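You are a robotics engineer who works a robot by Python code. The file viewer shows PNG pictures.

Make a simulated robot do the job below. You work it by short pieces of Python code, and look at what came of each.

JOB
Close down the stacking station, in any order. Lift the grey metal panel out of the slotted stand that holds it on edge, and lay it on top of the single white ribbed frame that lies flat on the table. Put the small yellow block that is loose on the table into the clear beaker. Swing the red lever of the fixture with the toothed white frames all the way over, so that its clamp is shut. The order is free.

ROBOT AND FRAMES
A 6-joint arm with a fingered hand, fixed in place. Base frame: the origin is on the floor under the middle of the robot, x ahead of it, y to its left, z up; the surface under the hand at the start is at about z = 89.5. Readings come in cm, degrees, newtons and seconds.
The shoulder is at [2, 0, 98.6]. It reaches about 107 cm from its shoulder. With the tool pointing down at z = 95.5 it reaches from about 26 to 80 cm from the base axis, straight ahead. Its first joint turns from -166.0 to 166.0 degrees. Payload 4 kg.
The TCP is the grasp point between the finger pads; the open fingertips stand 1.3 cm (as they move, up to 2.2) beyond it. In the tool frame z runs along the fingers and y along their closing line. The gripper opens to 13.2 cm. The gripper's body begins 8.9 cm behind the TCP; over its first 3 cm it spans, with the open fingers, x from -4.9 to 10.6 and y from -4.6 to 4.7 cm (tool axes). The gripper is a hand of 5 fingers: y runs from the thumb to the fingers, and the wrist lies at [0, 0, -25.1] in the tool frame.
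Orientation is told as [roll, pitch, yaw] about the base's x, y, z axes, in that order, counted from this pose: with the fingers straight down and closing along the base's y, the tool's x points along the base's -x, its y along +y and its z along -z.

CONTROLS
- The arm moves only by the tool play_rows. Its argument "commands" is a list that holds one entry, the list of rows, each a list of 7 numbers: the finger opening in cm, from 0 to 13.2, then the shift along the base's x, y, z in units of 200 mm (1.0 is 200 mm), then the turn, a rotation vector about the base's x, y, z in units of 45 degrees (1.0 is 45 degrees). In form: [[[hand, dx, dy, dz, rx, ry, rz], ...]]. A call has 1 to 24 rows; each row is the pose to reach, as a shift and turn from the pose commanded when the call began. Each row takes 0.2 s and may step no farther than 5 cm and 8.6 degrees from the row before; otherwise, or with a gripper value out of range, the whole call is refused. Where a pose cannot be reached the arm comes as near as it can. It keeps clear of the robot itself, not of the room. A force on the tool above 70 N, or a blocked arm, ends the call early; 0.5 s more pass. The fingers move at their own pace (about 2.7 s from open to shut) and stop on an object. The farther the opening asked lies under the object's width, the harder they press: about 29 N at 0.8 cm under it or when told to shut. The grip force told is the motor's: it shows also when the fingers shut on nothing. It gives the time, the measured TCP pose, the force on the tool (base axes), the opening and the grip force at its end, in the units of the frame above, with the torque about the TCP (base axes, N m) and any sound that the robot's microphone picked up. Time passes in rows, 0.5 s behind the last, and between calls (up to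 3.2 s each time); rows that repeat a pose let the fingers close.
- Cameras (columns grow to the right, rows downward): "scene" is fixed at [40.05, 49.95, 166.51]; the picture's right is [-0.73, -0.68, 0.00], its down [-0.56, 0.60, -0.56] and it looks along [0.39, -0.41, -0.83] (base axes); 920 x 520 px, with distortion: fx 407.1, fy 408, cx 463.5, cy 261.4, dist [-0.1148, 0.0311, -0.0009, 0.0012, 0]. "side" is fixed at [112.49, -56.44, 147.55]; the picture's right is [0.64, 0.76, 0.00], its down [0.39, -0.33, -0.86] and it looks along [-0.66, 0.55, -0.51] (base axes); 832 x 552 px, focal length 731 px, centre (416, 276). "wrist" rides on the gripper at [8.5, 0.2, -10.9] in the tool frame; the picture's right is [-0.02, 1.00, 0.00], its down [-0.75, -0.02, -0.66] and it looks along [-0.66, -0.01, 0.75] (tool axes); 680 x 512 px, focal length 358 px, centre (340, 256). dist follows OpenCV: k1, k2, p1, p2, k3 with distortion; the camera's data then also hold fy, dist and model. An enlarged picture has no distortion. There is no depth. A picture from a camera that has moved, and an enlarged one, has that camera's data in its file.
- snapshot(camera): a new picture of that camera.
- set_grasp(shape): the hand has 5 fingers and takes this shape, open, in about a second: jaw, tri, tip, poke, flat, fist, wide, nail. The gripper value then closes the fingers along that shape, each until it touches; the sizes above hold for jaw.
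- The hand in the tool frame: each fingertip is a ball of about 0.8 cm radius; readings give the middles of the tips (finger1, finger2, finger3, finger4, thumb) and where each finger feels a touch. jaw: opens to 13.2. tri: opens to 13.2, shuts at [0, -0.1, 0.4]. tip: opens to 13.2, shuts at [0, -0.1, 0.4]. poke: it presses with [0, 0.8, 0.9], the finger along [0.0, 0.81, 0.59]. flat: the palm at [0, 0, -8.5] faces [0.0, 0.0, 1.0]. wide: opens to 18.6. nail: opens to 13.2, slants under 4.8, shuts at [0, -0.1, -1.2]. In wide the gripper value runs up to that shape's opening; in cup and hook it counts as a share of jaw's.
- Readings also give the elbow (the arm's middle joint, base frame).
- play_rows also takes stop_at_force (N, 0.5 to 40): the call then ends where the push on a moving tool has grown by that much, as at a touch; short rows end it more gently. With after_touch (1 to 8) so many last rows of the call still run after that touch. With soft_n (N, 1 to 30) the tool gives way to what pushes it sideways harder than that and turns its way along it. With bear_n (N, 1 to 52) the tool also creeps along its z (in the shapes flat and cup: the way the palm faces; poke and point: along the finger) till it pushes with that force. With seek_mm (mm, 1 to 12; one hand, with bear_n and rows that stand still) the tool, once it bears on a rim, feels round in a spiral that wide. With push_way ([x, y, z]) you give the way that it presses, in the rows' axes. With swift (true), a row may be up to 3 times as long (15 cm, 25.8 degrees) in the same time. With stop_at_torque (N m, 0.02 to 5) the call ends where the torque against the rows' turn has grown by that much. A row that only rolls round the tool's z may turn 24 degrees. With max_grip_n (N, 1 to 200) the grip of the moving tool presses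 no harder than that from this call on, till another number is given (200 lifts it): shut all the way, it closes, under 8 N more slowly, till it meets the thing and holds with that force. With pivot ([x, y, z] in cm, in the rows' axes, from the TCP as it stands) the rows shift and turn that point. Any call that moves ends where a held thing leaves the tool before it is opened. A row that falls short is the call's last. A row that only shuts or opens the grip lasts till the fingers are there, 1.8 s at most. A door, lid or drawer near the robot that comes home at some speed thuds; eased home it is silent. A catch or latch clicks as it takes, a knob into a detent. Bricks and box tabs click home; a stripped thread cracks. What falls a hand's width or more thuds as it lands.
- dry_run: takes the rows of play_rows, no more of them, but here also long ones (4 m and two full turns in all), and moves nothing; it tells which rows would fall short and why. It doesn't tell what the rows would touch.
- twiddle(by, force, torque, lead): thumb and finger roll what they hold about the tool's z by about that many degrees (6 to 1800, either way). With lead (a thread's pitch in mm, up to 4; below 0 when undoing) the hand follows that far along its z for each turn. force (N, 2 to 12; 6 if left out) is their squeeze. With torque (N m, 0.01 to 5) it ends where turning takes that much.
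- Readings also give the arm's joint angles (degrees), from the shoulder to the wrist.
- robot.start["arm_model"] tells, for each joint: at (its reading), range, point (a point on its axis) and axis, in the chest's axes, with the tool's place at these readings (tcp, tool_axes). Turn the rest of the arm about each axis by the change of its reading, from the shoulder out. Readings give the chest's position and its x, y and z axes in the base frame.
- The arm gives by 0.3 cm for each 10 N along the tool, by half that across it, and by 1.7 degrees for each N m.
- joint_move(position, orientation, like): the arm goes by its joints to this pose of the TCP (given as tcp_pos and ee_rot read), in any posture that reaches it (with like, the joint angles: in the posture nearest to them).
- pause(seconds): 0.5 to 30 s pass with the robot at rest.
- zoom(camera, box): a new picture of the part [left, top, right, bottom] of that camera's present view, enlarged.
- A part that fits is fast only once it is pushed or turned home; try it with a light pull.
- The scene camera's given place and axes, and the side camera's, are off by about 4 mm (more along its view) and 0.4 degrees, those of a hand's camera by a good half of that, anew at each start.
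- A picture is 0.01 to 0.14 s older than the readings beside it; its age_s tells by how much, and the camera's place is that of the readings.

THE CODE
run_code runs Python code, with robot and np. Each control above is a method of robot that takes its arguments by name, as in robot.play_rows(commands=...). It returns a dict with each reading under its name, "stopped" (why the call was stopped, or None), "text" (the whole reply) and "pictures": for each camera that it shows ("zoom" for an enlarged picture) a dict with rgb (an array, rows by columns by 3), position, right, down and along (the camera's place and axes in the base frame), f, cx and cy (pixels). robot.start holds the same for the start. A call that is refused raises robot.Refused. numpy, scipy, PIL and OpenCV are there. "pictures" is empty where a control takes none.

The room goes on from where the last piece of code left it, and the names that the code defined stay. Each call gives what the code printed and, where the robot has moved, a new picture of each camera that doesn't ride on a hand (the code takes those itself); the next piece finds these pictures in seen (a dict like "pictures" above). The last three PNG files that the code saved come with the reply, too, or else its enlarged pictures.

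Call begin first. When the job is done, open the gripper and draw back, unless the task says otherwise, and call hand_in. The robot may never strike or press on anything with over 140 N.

Request:
begin()

```text
The code runs in /workdir/runs/start0.
time_s: 0.0
tcp_pos: [44.66, -18.6, 124.42]
ee_rot: [0.0, 0.0, 0.1]
contact_force: [-0.9, 0.9, 0.5]
ft_torque: [-0.02, 0.02, -0.01]
width: 13.19
grasp_force: 0.0
shape: jaw
fingertips: [[3.47, 7.42, 0.55], [1.17, 7.38, 0.48], [-1.2, 7.38, 0.45], [-3.46, 7.4, 0.49], [-0.02, -7.65, 0.34]]
joint angles: [23.5, 9.2, 0.0, 76.4, 0.0, 94.3, -113.5]
elbow: [12.26, -4.37, 142.66]
chest position: [-0.02, 0.01, 98.58]
chest axes: [[1.0, 0.0, 0.0], [0.0, 1.0, 0.0], [0.0, 0.0, 1.0]]
at 0 s; pictures: scene, side
```

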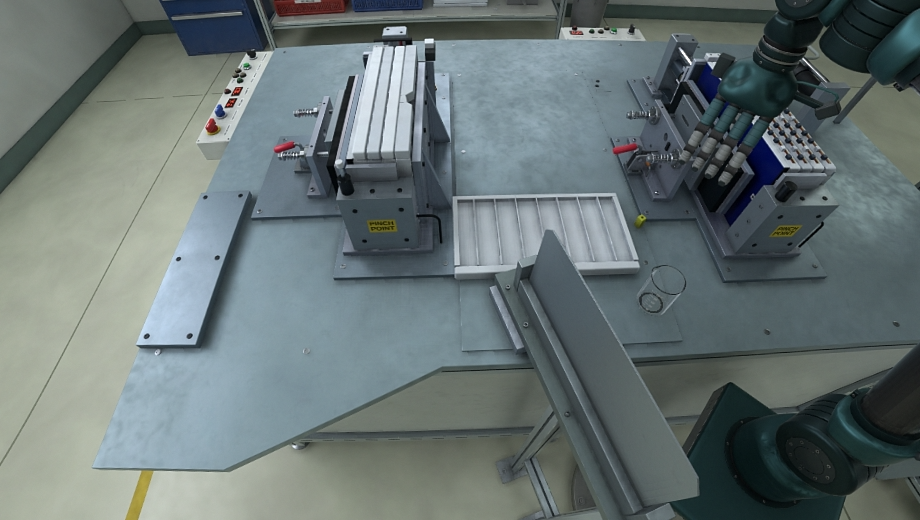

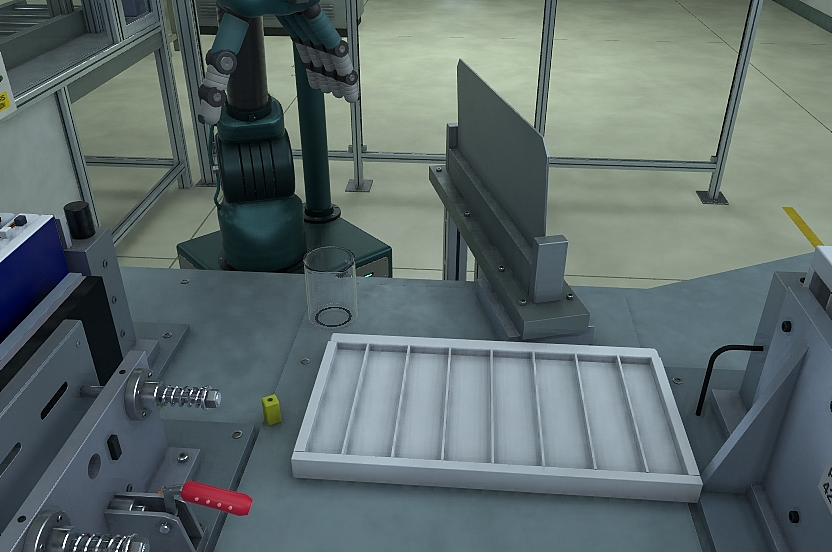

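```python
import json
from PIL import Image
print({k:(v if k!='pictures' else list(v)) for k,v in robot.start.items()})
for c,p in robot.start['pictures'].items():
    print(c,{k:v for k,v in p.items() if k!='rgb'})
def save(p,name,scale=1):
    im=Image.fromarray(np.asarray(p['rgb']).astype('uint8'))
    if scale!=1: im=im.resize((int(im.width*scale),int(im.height*scale)),Image.LANCZOS)
    im.save(name)
r=robot.snapshot(camera='wrist'); w0=r['pictures']['wrist']; save(w0,'w.png',1.5)
print({k:v for k,v in w0.items() if k!='rgb'})
r=robot.zoom(camera='scene',box=[590,20,860,290]); save(r['pictures']['zoom'],'z1.png')
print({k:v for k,v in r['pictures']['zoom'].items() if k!='rgb'})
r=robot.zoom(camera='scene',box=[440,180,720,520]); save(r['pictures']['zoom'],'z2.png')
```

```text
{'stopped': None, 'text': 'time_s: 0.0\ntcp_pos: [44.66, -18.6, 124.42]\nee_rot: [0.0, 0.0, 0.1]\ncontact_force: [-0.9, 0.9, 0.5]\nft_torque: [-0.02, 0.02, -0.01]\nwidth: 13.19\ngrasp_force: 0.0\nshape: jaw\nfingertips: [[3.47, 7.42, 0.55], [1.17, 7.38, 0.48], [-1.2, 7.38, 0.45], [-3.46, 7.4, 0.49], [-0.02, -7.65, 0.34]]\njoint angles: [23.5, 9.2, 0.0, 76.4, 0.0, 94.3, -113.5]\nelbow: [12.26, -4.37, 142.66]\nchest position: [-0.02, 0.01, 98.58]\nchest axes: [[1.0, 0.0, 0.0], [0.0, 1.0, 0.0], [0.0, 0.0, 1.0]]', 'time_s': 0.0, 'tcp_pos': [44.66, -18.6, 124.42], 'ee_rot': [0.0, 0.0, 0.1], 'contact_force': [-0.9, 0.9, 0.5], 'ft_torque': [-0.02, 0.02, -0.01], 'width': 13.19, 'grasp_force': 0.0, 'shape': 'jaw', 'fingertips': [[3.47, 7.42, 0.55], [1.17, 7.38, 0.48], [-1.2, 7.38, 0.45], [-3.46, 7.4, 0.49], [-0.02, -7.65, 0.34]], 'joint angles': [23.5, 9.2, 0.0, 76.4, 0.0, 94.3, -113.5], 'elbow': [12.26, -4.37, 142.66], 'chest position': [-0.02, 0.01, 98.58], 'chest axes': [[1.0, 0.0, 0.0], [0.0, 1.0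, 0.0], [0.0, 0.0, 1.0]], 'pictures': ['scene', 'wrist', 'side'], 'arm_model': {'at': [23.51, 9.24, 0.0, 76.4, -0.02, 94.35, -113.49], 'range': [[-164.0, 164.0], [-84.0, 118.0], [0.0, 0.0], [2.0, 147.0], [-84.0, 84.0], [-115.0, 115.0], [-172.0, 172.0]], 'point': [[2.0, 0.0, -17.61], [2.0, 0.0, 0.0], [4.01, -0.87, 13.46], [12.35, -4.5, 44.23], [37.05, -15.25, 50.33], [44.74, -18.59, 50.97], [44.74, -18.59, 43.97]], 'axis': [[0.0, 0.0, -1.0], [0.3989, 0.917, 0.0], [0.0, 0.0, 0.0], [0.3989, 0.917, 0.0], [0.0696, -0.0303, -0.9971], [0.3985, 0.9172, 0.0], [0.0001, -0.0001, -1.0]], 'slides': [False, False, False, False, False, False, False], 'tcp': [44.74, -18.59, 25.83], 'tool_axes': [[-1.0, 0.0, -0.0001], [0.0, 1.0, -0.0001], [0.0001, -0.0001, -1.0]]}}
scene {'position': array([ 40.05,  49.95, 166.51]), 'right': array([-0.7302, -0.6832,  0.    ]), 'down': array([-0.5641,  0.6029, -0.5642]), 'along': array([ 0.3855, -0.412 , -0.8256]), 'f': 407.1, 'cx': 463.5, 'cy': 261.4, 'fy': 408.0, 'dist': array([-0.1148,  0.0311, -0.0009,  0.0012,  0.    ]), 'model': 'radial', 'age_s': 0.09}
wrist {'position': array([ 36.09, -18.35, 135.39]), 'right': array([ 2.080e-02,  9.998e-01, -5.000e-04]), 'down': array([ 0.7533, -0.0154,  0.6576]), 'along': array([ 0.6575, -0.0139, -0.7534]), 'f': 357.8, 'cx': 340.0, 'cy': 256.0, 'age_s': 0.02}
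side {'position': array([112.49, -56.44, 147.55]), 'right': array([0.6447, 0.7644, 0.    ]), 'down': array([ 0.3905, -0.3293, -0.8597]), 'along': array([-0.6572,  0.5542, -0.5108]), 'f': 730.6, 'cx': 416.0, 'cy': 276.0, 'age_s': 0.081}
{'position': array([ 36.09, -18.35, 135.39]), 'right': array([ 2.080e-02,  9.998e-01, -5.000e-04]), 'down': array([ 0.7533, -0.0154,  0.6576]), 'along': array([ 0.6575, -0.0139, -0.7534]), 'f': 357.8, 'cx': 340.0, 'cy': 256.0, 'age_s': 0.02}
{'position': array([ 40.05,  49.95, 166.51]), 'right': array([-0.7302, -0.6832,  0.    ]), 'down': array([-0.5641,  0.6029, -0.5642]), 'along': array([ 0.3855, -0.412 , -0.8256]), 'f': 705.0, 'cx': 12.0, 'cy': 462.4, 'age_s': 0.09}
at 0 s; pictures: w.png, z1.png, z2.png
```

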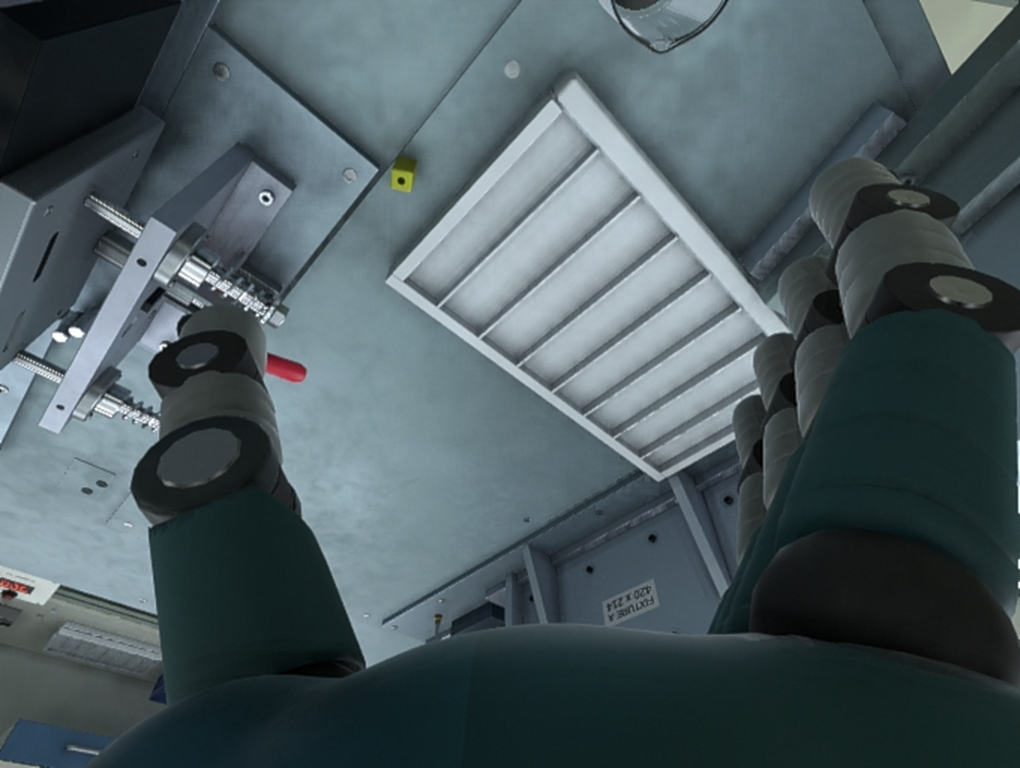

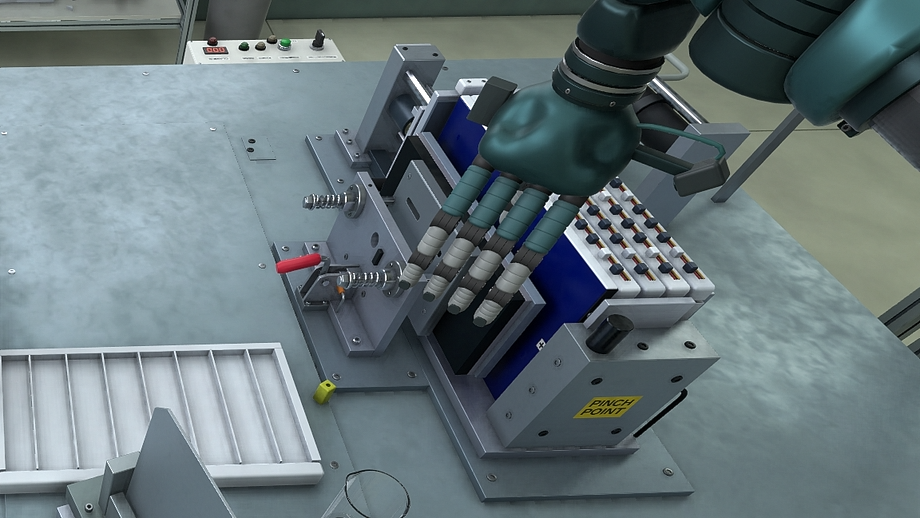

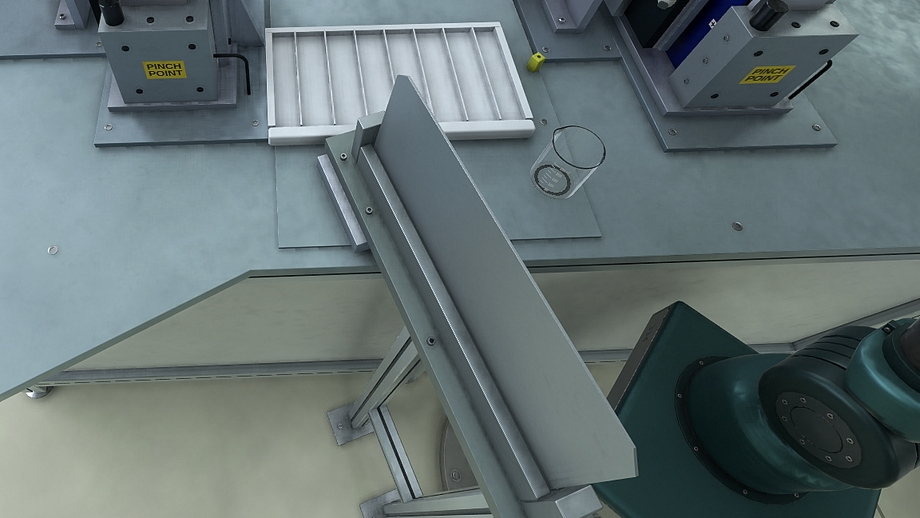

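```python
import cv2
from scipy.spatial.transform import Rotation as Rot
np.set_printoptions(precision=2,suppress=True,linewidth=150)
def ray(p,u,v):
    if 'dist' in p and p['dist'] is not None:
        K=np.array([[p['f'],0,p['cx']],[0,p.get('fy',p['f']),p['cy']],[0,0,1]])
        x,y=cv2.undistortPointsIter(np.array([[[u,v]]],float),K,np.array(p['dist'],float),None,None,(3,100,1e-9))[0,0]
    else:
        x=(u-p['cx'])/p['f']; y=(v-p['cy'])/p['f']
    d=np.array(p['along'])+x*np.array(p['right'])+y*np.array(p['down'])
    return np.array(p['position'],float),d/np.linalg.norm(d)
def onz(p,u,v,z):
    o,d=ray(p,u,v); return o+d*(z-o[2])/d[2]
def tri(*obs):
    A=np.zeros((3,3));b=np.zeros(3);rs=[]
    for p,u,v in obs:
        o,d=ray(p,u,v);M=np.eye(3)-np.outer(d,d);A+=M;b+=M@o;rs.append((o,M))
    X=np.linalg.solve(A,b)
    return X,[round(float(np.linalg.norm(M@(X-o))),2) for o,M in rs]
def proj(p,X):
    d=np.array(X,float)-p['position']; x=d@p['right']/(d@p['along']); y=d@p['down']/(d@p['along'])
    if 'dist' in p and p['dist'] is not None:
        k1,k2,p1,p2,k3=p['dist'];r2=x*x+y*y;k=1+k1*r2+k2*r2*r2+k3*r2**3
        x,y=x*k+2*p1*x*y+p2*(r2+2*x*x),y*k+p1*(r2+2*y*y)+2*p2*x*y
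    return np.array([p['cx']+p['f']*x,p['cy']+p.get('fy',p['f'])*y])
def zoom(cam,box,name):
    z=robot.zoom(camera=cam,box=box)['pictures']['zoom']; save(z,name); return z
S0=robot.start['pictures']['scene'];D0=robot.start['pictures']['side']
za=zoom('side',[40,400,270,552],'z1.png')
zb=zoom('side',[380,40,700,360],'z2.png')
zc=zoom('scene',[590,100,720,200],'z3.png')
```

```text
at 0 s; pictures: z1.png, z2.png, z3.png
```

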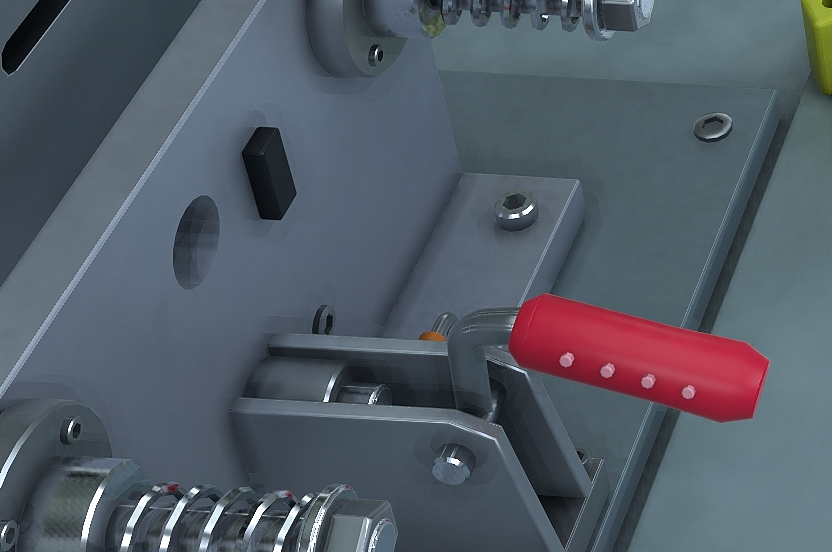

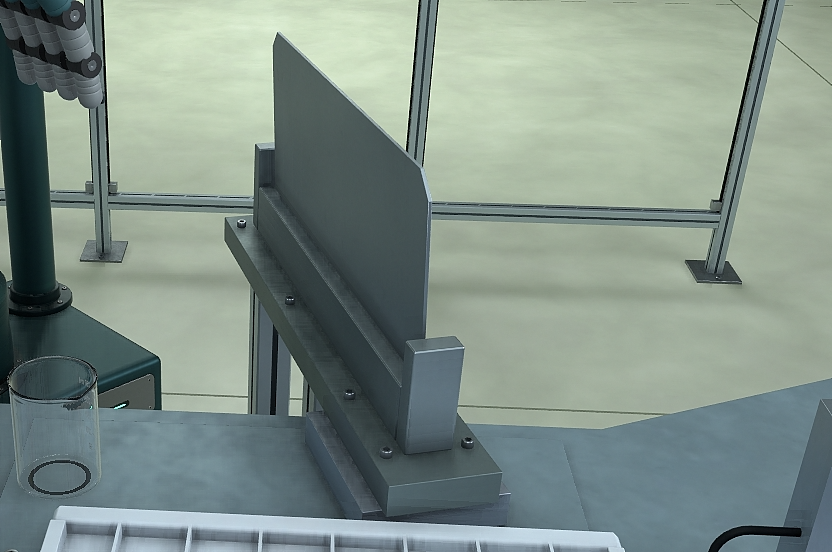

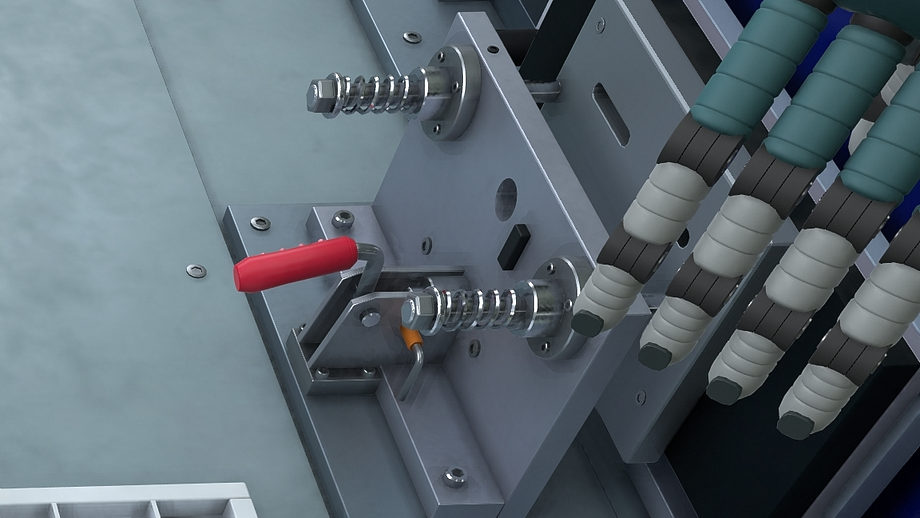

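```python
zd=zoom('scene',[255,95,355,195],'z1.png')
ze=zoom('scene',[450,180,700,330],'z2.png')
zf=zoom('side',[240,230,420,440],'z3.png')
print('lever tip',tri((za,762,390),(zc,238,277)))
print('lever root',tri((za,520,328),(zc,355,252)))
print('block',tri((S0,641,220),(D0,272,409),(w0,403/1.5,175/1.5)))
print('frame c1',tri((S0,615,194),(D0,292,459),(w0,387/1.5,281/1.5)))
print('frame c2',tri((S0,640,263),(D0,331,335),(w0,575/1.5,75/1.5)))
print('frame c3',tri((S0,453,197),(D0,702,484),(w0,660/1.5,480/1.5)))
print('frame c4',tri((S0,455,268),(D0,657,349)))
```

```text
lever tip (array([ 67.97, -38.15,  96.04]), [0.17, 0.17])
lever root (array([ 63.8 , -42.29,  97.62]), [0.22, 0.22])
block (array([ 51.88, -27.29,  90.72]), [0.23, 0.11, 0.26])
frame c1 (array([ 61.13, -30.03,  91.44]), [0.48, 0.24, 0.41])
frame c2 (array([ 45.13, -14.1 ,  91.79]), [0.37, 0.16, 0.39])
frame c3 (array([90.7 , -0.17, 91.52]), [0.33, 0.05, 0.31])
frame c4 (array([74.89, 15.38, 92.17]), [0.04, 0.04])
at 0 s; pictures: z1.png, z2.png, z3.png
```

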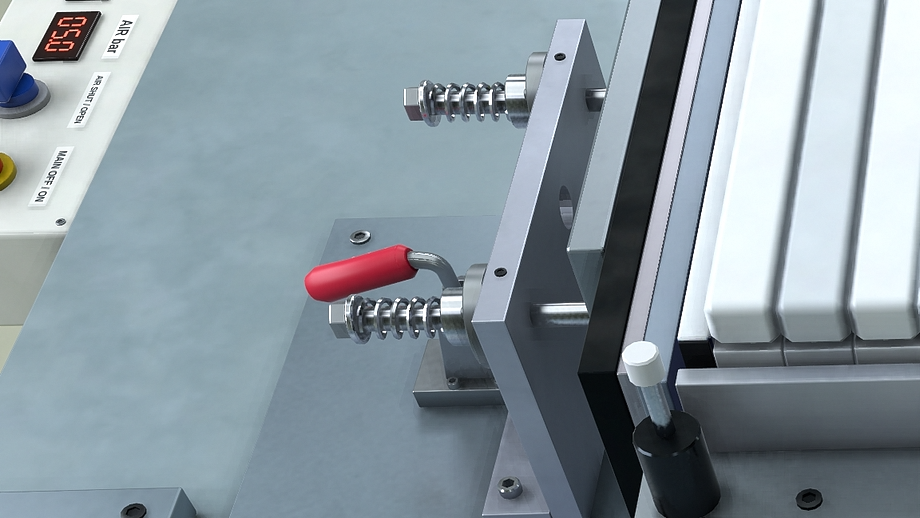

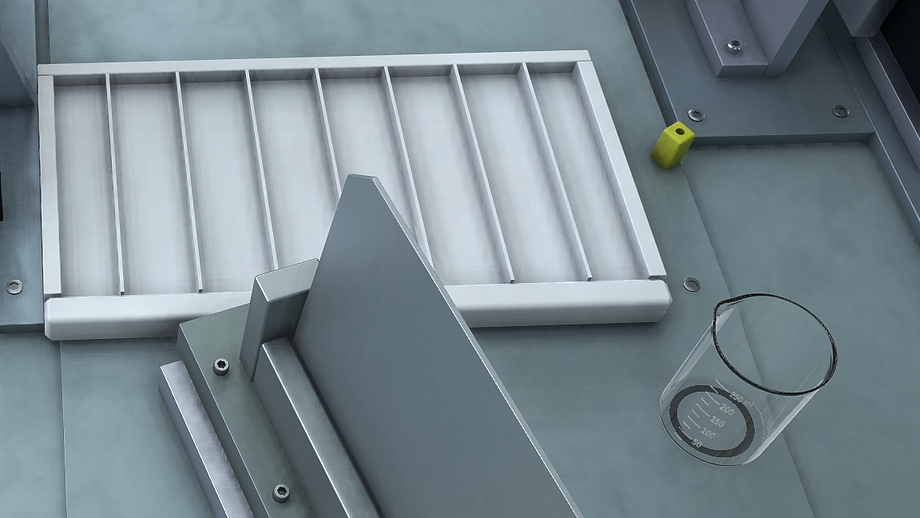

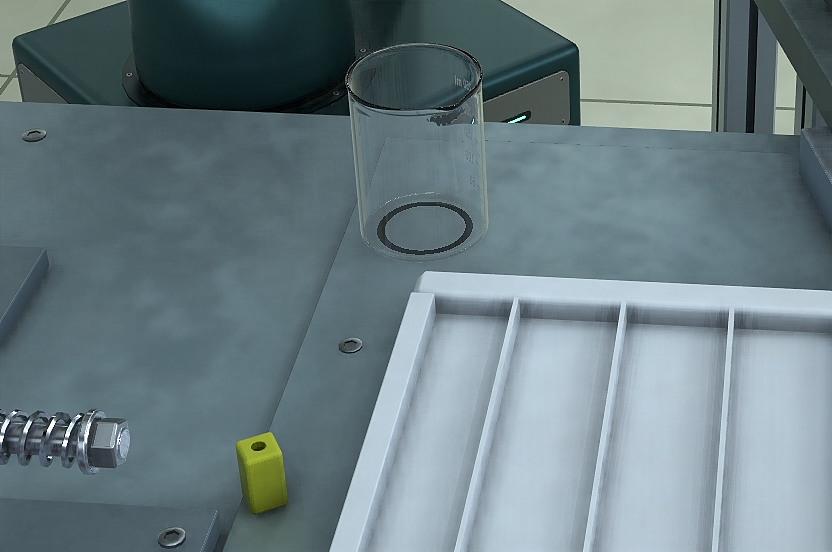

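```python
zg=r['pictures']['zoom']
print('panel far top(chamfer top)',tri((ze,376,178),(zb,421,166)))
print('panel far top(chamfer side)',tri((ze,350,175),(zb,429,202)))
print('panel near top',tri((zg,636,447),(zb,278,33)))
print('panel near side',tri((zg,637,476),(zb,274,42)))
print('beaker rim',tri((ze,775,343),(zf,414,76)))
print('beaker bot',tri((ze,712,420),(zf,425,228)))
print('block top',tri((ze,680,131),(zf,259,445)))
print('post top far', tri((ze,258,275),(zb,463,346)), tri((ze,318,259),(zb,412,351)))
print('pivot?',tri((za,453,466),(zc,370,319)))
print('bolt near(+x)',tri((za,382,540),(zc,314,98)))
print('bolt far',tri((zf,122,441),(zc,411,314)))
z1=zoom('scene',[600,440,760,520],'z1.png')
z2=zoom('side',[410,50,530,200],'z2.png')
z3=zoom('side',[490,120,610,260],'z3.png')
```

```text
panel far top(chamfer top) (array([ 56.94,  10.88, 116.47]), [0.07, 0.07])
panel far top(chamfer side) (array([ 58.65,  10.05, 114.48]), [0.08, 0.08])
panel near top (array([ 23.19,  28.47, 116.45]), [0.02, 0.02])
panel near side (array([ 21.71,  29.56, 115.03]), [0.18, 0.18])
beaker rim (array([38.38, -9.26, 98.43]), [0.18, 0.18])
beaker bot (array([38.39, -9.24, 88.91]), [0.18, 0.18])
block top (array([ 51.69, -27.01,  91.91]), [0.22, 0.22])
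post top far (array([ 61.98,  11.35, 103.89]), [0.0, 0.0]) (array([ 60.11,   8.03, 103.82]), [0.12, 0.12])
pivot? (array([ 62.11, -44.28,  92.68]), [0.13, 0.13])
bolt near(+x) (array([ 70.71, -47.98, 100.86]), [0.29, 0.29])
bolt far (array([ 58.25, -35.56, 101.  ]), [0.26, 0.26])
at 0 s; pictures: z1.png, z2.png, z3.png
```

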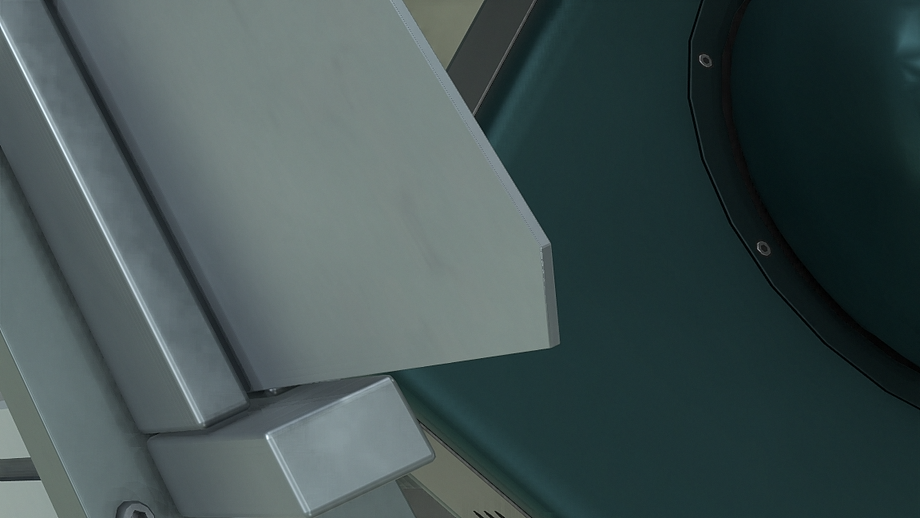

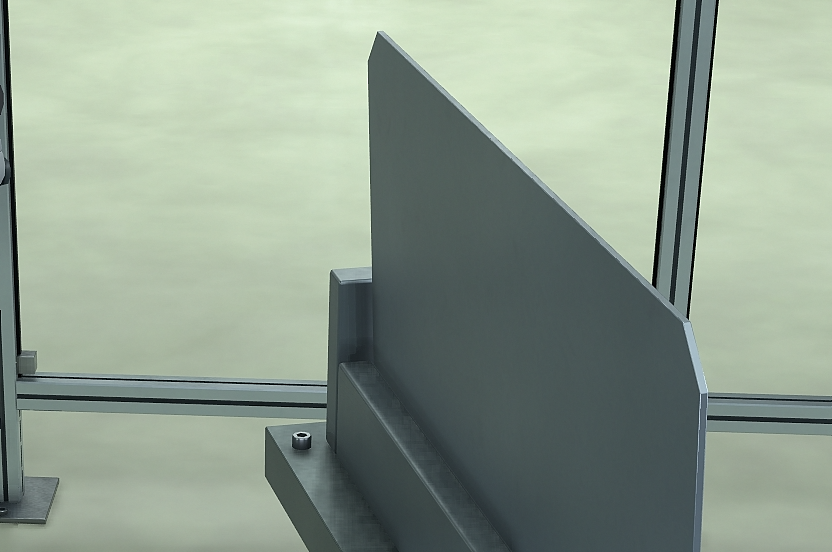

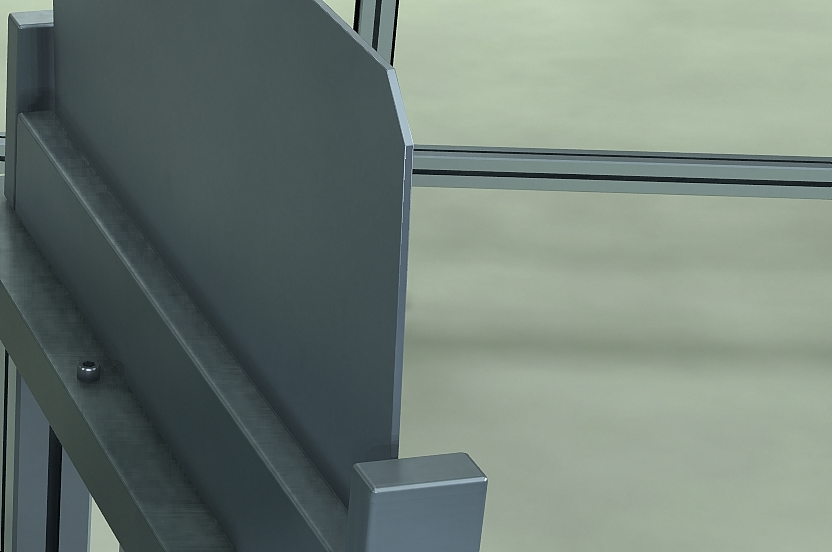

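```python
R0=np.diag([-1.,1,-1])
def RM(rpy): return Rot.from_euler('xyz',rpy,degrees=True).as_matrix()@R0
def RPY(R): return Rot.from_matrix(R@R0).as_euler('xyz',degrees=True)
AM=robot.start['arm_model']; CH=np.array([0,0,98.6])
def fk(q,full=False):
    T=np.eye(4);pts=[]
    for i in range(7):
        p=np.array(AM['point'][i]);a=np.array(AM['axis'][i])
        pts.append(T[:3,:3]@p+T[:3,3]+CH)
        if np.linalg.norm(a)<.5: continue
        Ri=Rot.from_rotvec(a/np.linalg.norm(a)*np.radians(q[i]-AM['at'][i])).as_matrix()
        Ti=np.eye(4);Ti[:3,:3]=Ri;Ti[:3,3]=p-Ri@p;T=T@Ti
    P=T[:3,:3]@np.array(AM['tcp'])+T[:3,3]+CH; R=T[:3,:3]@np.array(AM['tool_axes']).T
    return (P,R,pts) if full else (P,R)
from scipy.optimize import least_squares
IDX=[0,1,3,4,5,6]
def ik(P,R,q0):
    lo=np.array([AM['range'][i][0] for i in IDX]);hi=np.array([AM['range'][i][1] for i in IDX])
    def f(x):
        q=np.zeros(7);q[IDX]=x;p,r=fk(q)
        return np.r_[p-P,20*Rot.from_matrix(r@R.T).as_rotvec()]
    s=least_squares(f,np.clip(np.array(q0,float)[IDX],lo+.1,hi-.1),bounds=(lo,hi))
    q=np.zeros(7);q[IDX]=s.x;return q,np.linalg.norm(s.fun)
class St: pass
st=St(); st.P=np.array(robot.start['tcp_pos']); st.R=RM(robot.start['ee_rot']); st.w=13.2; st.last=robot.start
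def show(r,extra=()):
    print('t',r['time_s'],'P',r['tcp_pos'],'rot',r['ee_rot'],'F',r['contact_force'],'T',r['ft_torque'],'w',r['width'],'g',r['grasp_force'],'stop:',r['stopped'])
    known={'stopped','text','time_s','tcp_pos','ee_rot','contact_force','ft_torque','width','grasp_force','shape','fingertips','joint angles','elbow','chest position','chest axes','pictures','arm_model'}
    for k in r:
        if k not in known or k in extra: print('   ',k,r[k])
def sync(r=None):
    r=r or st.last; st.P=np.array(r['tcp_pos']); st.R=RM(r['ee_rot'])
def mkrows(poses):
    return [[float(w),*map(float,(np.array(P)-st.P)/20),*map(float,np.degrees(Rot.from_matrix(R@st.R.T).as_rotvec())/45)] for P,R,w in poses]
def play(poses,quiet=False,**kw):
    for i in range(0,len(poses),24):
        ch=poses[i:i+24]
        r=robot.play_rows(commands=[mkrows(ch)],**kw); st.last=r
        st.P=np.array(ch[-1][0],float);st.R=ch[-1][1];st.w=ch[-1][2]
        if r['stopped']:
            sync(r); break
    if not quiet: show(r)
    return r
def line(P=None,R=None,w=None,step=2.5,ang=6,P0=None,Ra=None,hold=0,ease=True):
    P0=st.P if P0 is None else np.array(P0,float); Ra=st.R if Ra is None else Ra
    P=P0 if P is None else np.array(P,float); R=Ra if R is None else R; w=st.w if w is None else w
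    rv=Rot.from_matrix(R@Ra.T).as_rotvec()
    n=max(1,int(np.ceil(max(np.linalg.norm(P-P0)/step,np.degrees(np.linalg.norm(rv))/ang))))
    ts=list(np.arange(1,n+1)/n)
    if ease and n>=3: ts=[.35/n]+ts[:-1]+[1-.35/n,1.]
    return [(P0+(P-P0)*t,Rot.from_rotvec(rv*t).as_matrix()@Ra,w) for t in ts]+[(P,R,w)]*hold
def go(P=None,R=None,w=None,step=2.5,ang=6,hold=0,ease=True,**kw):
    return play(line(P,R,w,step,ang,hold=hold,ease=ease),**kw)
def wrist(name=None,scale=1.5):
    p=robot.snapshot(camera='wrist')['pictures']['wrist']
    if name: save(p,name,scale)
    return p
r=robot.set_grasp(shape='tip'); show(r,['fingertips'])
r=go(w=4,hold=6); print(r['fingertips'])
z1=zoom('side',[160,0,420,170],'z1.png'); z2=zoom('scene',[650,30,870,210],'z2.png'); w1=wrist('w.png')
```

```text
t 0.9 P [44.66, -18.6, 124.42] rot [0.0, 0.0, 0.1] F [0.5, -0.1, 0.0] T [0.02, 0.03, 0.0] w 13.2 g 0.0 stop: None
    fingertips [[3.52, 10.04, -1.0], [1.17, 7.38, 0.48], [-1.2, 7.38, 0.45], [-3.51, 10.06, -1.07], [-0.02, -7.65, 0.34]]
t 4.5 P [44.66, -18.6, 124.42] rot [0.0, 0.0, 0.1] F [0.2, 0.8, 0.7] T [0.0, 0.04, 0.0] w 4.06 g 0.0 stop: None
    mean force [-0.12, 0.03, -0.01]
    joints allow a turn about the tool's z of [290.0, -60.0]
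[[3.5, 10.19, -1.28], [1.22, 2.86, 0.49], [-1.21, 2.8, 0.54], [-3.58, 10.29, -1.28], [0.05, -2.98, 0.28]]
at 4 s; pictures: scene, side, z1.png, z2.png, w.png
```

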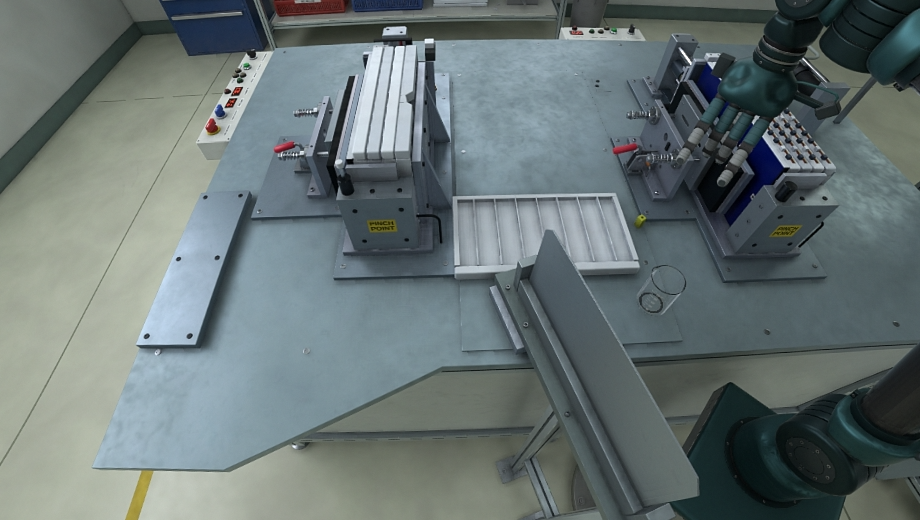

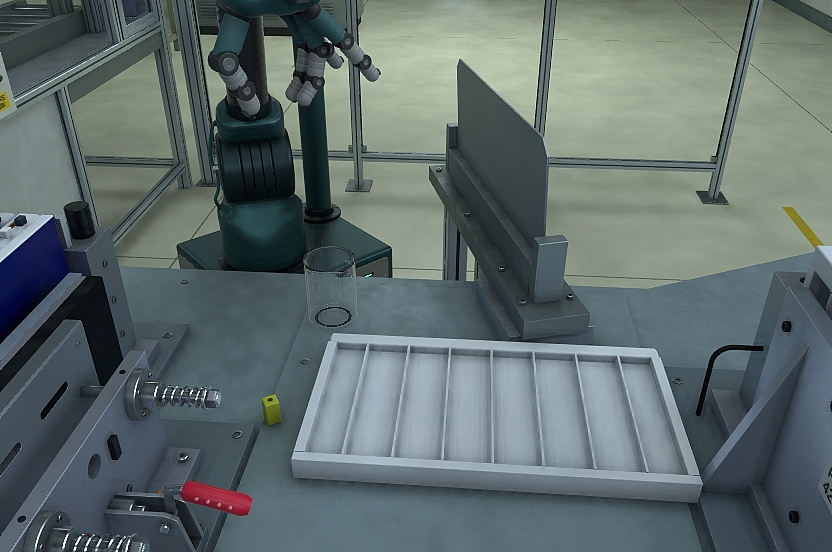

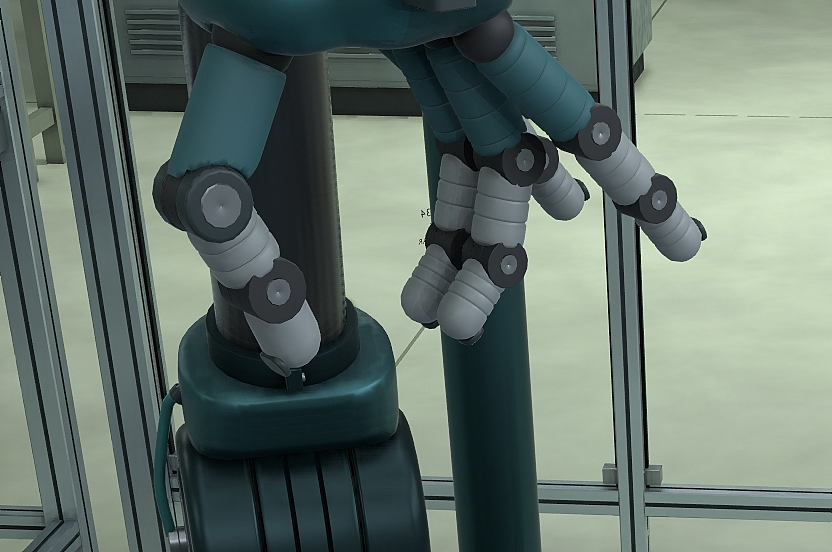

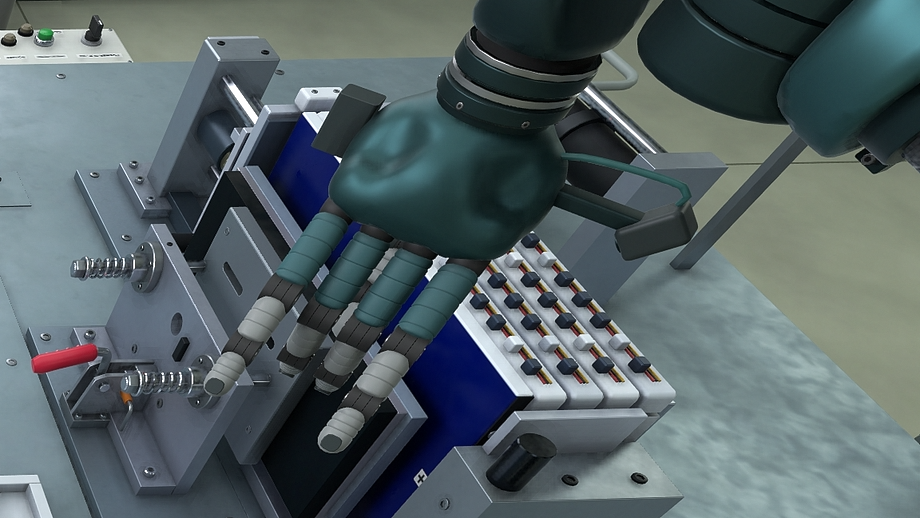

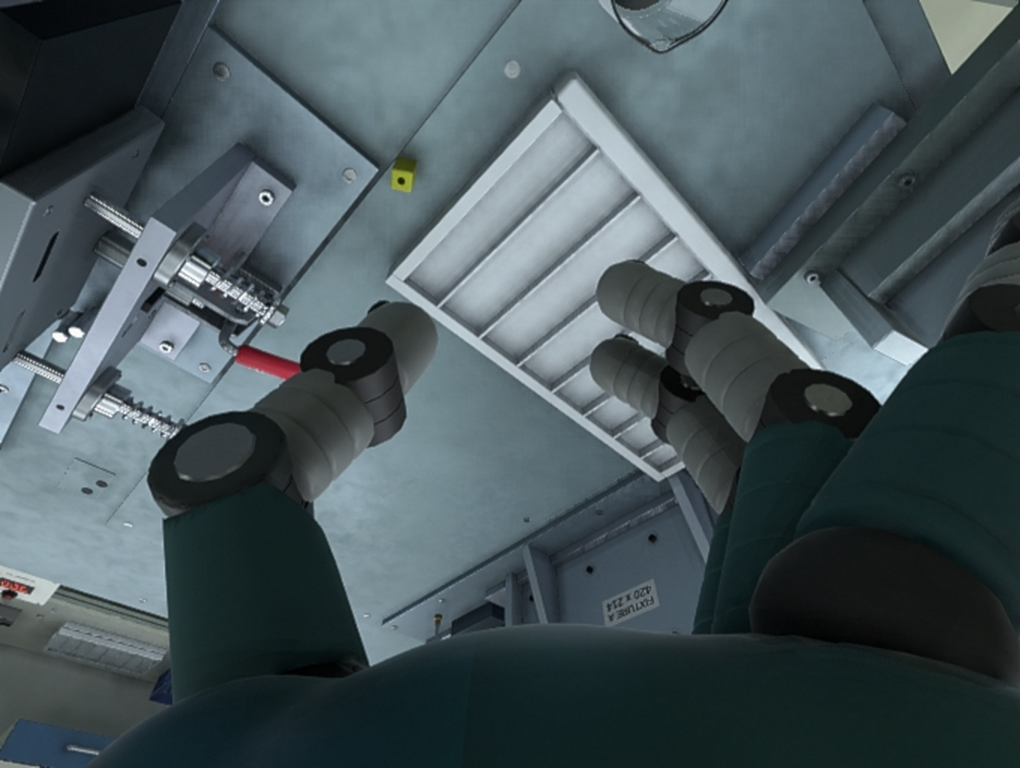

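```python
r=go([51.7,-26,112],RM([0,0,0]),w=4.5); wa=wrist('w1.png')
r=go([51.7,-26.5,101]); wb=wrist('w2.png'); print(r['joint angles'], fk(r['joint angles'])[0])
zw=zoom('wrist',[240,60,440,210],'z1.png')
```

```text
t 6.7 P [51.91, -25.99, 111.95] rot [0.0, 0.0, 0.1] F [0.3, 0.2, 0.1] T [0.02, -0.02, 0.02] w 4.51 g 0.0 stop: None
    joints allow a turn about the tool's z of [290.0, -50.0]
t 8.5 P [51.66, -26.49, 101.05] rot [0.0, 0.0, 0.1] F [-0.5, -0.1, 0.3] T [0.03, 0.01, -0.06] w 4.51 g 0.0 stop: None
    joints allow a turn about the tool's z of [290.0, -50.0]
[28.1, 24.4, 0.0, 91.8, 0.0, 63.8, -118.1] [ 51.66 -26.52 101.04]
at 9 s; pictures: scene, side, w1.png, w2.png, z1.png
```

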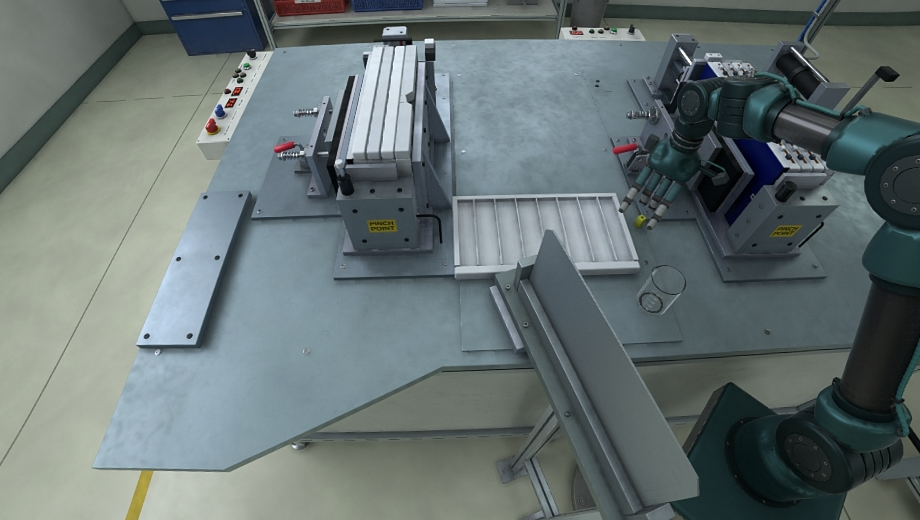

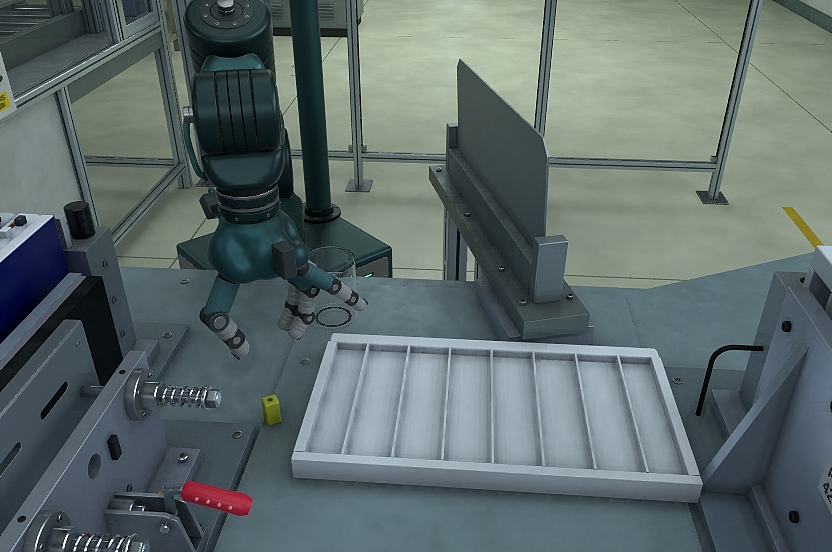

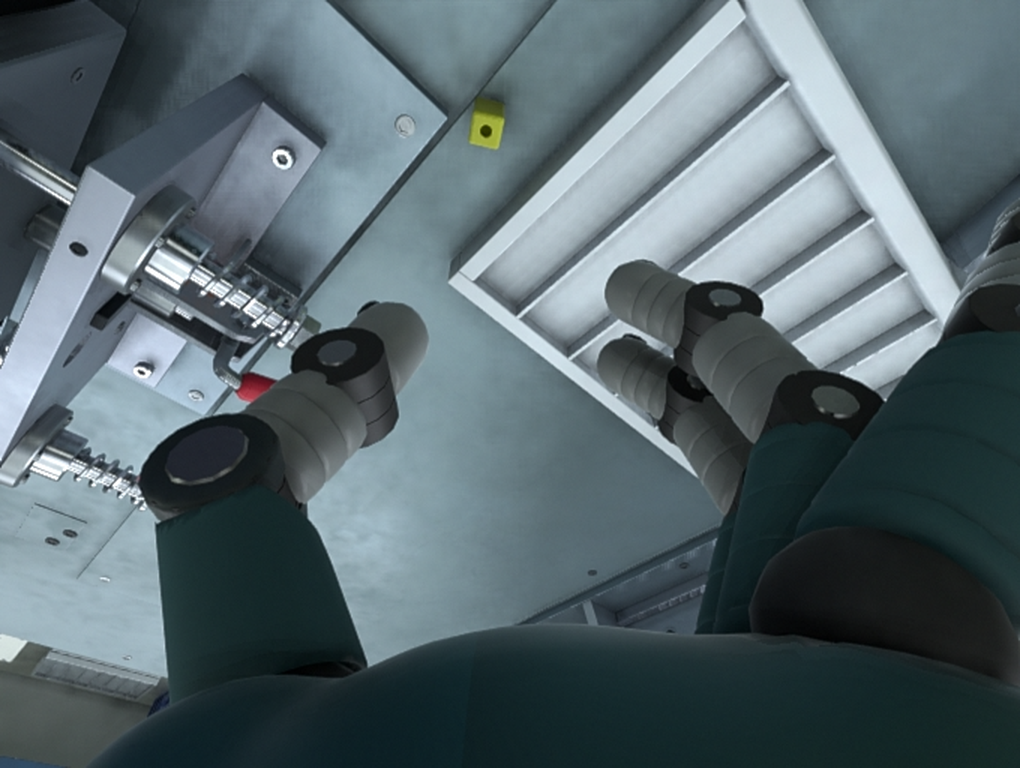

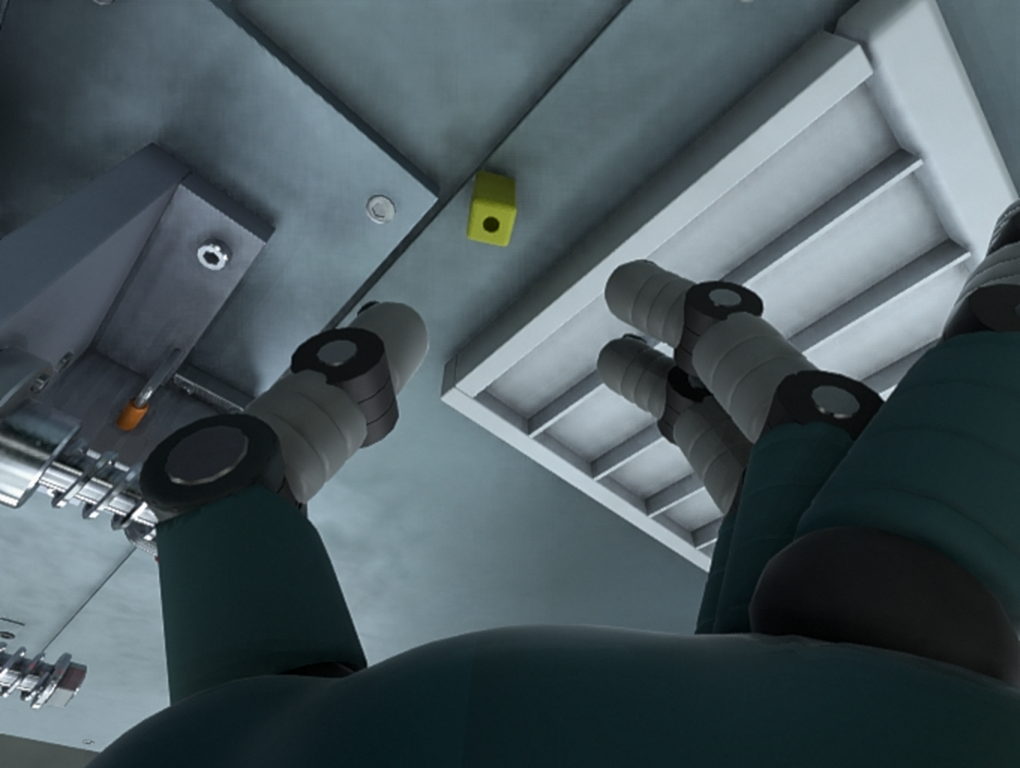

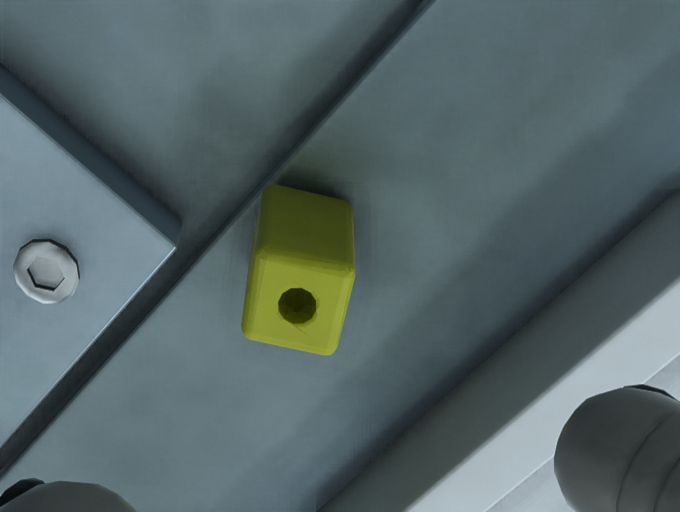

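```python
print(tri((zw,297,305),(wa,486/1.5,131/1.5),(w0,401.5/1.5,181/1.5)))
print(tri((zw,297,305),(ze,680,131),(zf,259,445)))
print(tri((zw,297,305),(wa,486/1.5,131/1.5),(w0,401.5/1.5,181/1.5),(ze,680,131),(zf,259,445)))
for z in (92.0,92.4):
    c=[onz(zw,u,v,z) for u,v in [(256,251),(356,268),(334,357),(241,339)]]
    print(np.array(c),np.mean(c,0)); d=c[1]-c[0]+c[2]-c[3]; print(np.degrees(np.arctan2(d[1],d[0])),np.linalg.norm(d)/2); d=c[3]-c[0]+c[2]-c[1]; print(np.degrees(np.arctan2(d[1],d[0])),np.linalg.norm(d)/2)
print(onz(zw,263,185,89.5),onz(zw,352,200,89.5))
print('screw',tri((zw,46,271),(wa,404/1.5,125/1.5),(za,713,125),(ze,695,114)))
```

```text
(array([ 51.84, -27.26,  92.85]), [0.06, 0.08, 0.11])
(array([ 51.92, -27.12,  92.07]), [0.31, 0.36, 0.25])
(array([ 51.99, -27.24,  92.1 ]), [0.21, 0.16, 0.19, 0.48, 0.25])
[[ 51.3  -27.9   92.  ]
 [ 51.63 -26.22  92.  ]
 [ 53.26 -26.63  92.  ]
 [ 52.88 -28.26  92.  ]] [ 52.27 -27.25  92.  ]
78.06181719051989 1.692404913917207
-13.533675842834358 1.652813652849577
[[ 51.14 -27.87  92.4 ]
 [ 51.46 -26.22  92.4 ]
 [ 53.06 -26.62  92.4 ]
 [ 52.69 -28.23  92.4 ]] [ 52.09 -27.24  92.4 ]
78.06181719051992 1.6585398831234637
-13.53367584283428 1.6197408433878597
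[ 51.09 -27.89  89.5 ] [ 51.4  -26.27  89.5 ]
screw (array([ 52.29, -31.95,  89.77]), [0.23, 0.21, 0.28, 0.47])
at 9 s; pictures: none, as the robot has not moved
```

```python
Rb=RM([3,0,-12.5])
r=go([52.0,-27.15,95],Rb,w=3.4,hold=2)
r=go([52.0,-27.15,91.6],step=0.5,stop_at_force=3)
wc=wrist('w1.png'); z1=zoom('side',[190,320,370,440],'z1.png')
```

```text
t 10.1 P [52.0, -26.9, 95.06] rot [2.8, 0.1, -12.6] F [0.9, -0.2, 0.0] T [0.0, 0.01, 0.0] w 3.41 g 0.0 stop: None
    mean force [-0.02, -0.45, -0.31]
    joints allow a turn about the tool's z of [270.0, -70.0]
t 12.5 P [52.1, -27.18, 91.74] rot [3.0, 0.2, -12.6] F [0.4, -0.1, 1.6] T [0.04, 0.0, 0.04] w 3.4 g 0.0 stop: stopped in row 9: the force on the tool changed by as much as was asked; the commanded pose now lies on the row's line, as far along as the tool got
    touch [None, None, [-1.43, 4.25, -0.25], None, None]
    joints allow a turn about the tool's z of [270.0, -60.0]
    stopped in row 9 the force on the tool changed by as much as was asked; the commanded pose now lies on the row's line, as far along as the tool got
at 13 s; pictures: scene, side, w1.png, z1.png
```

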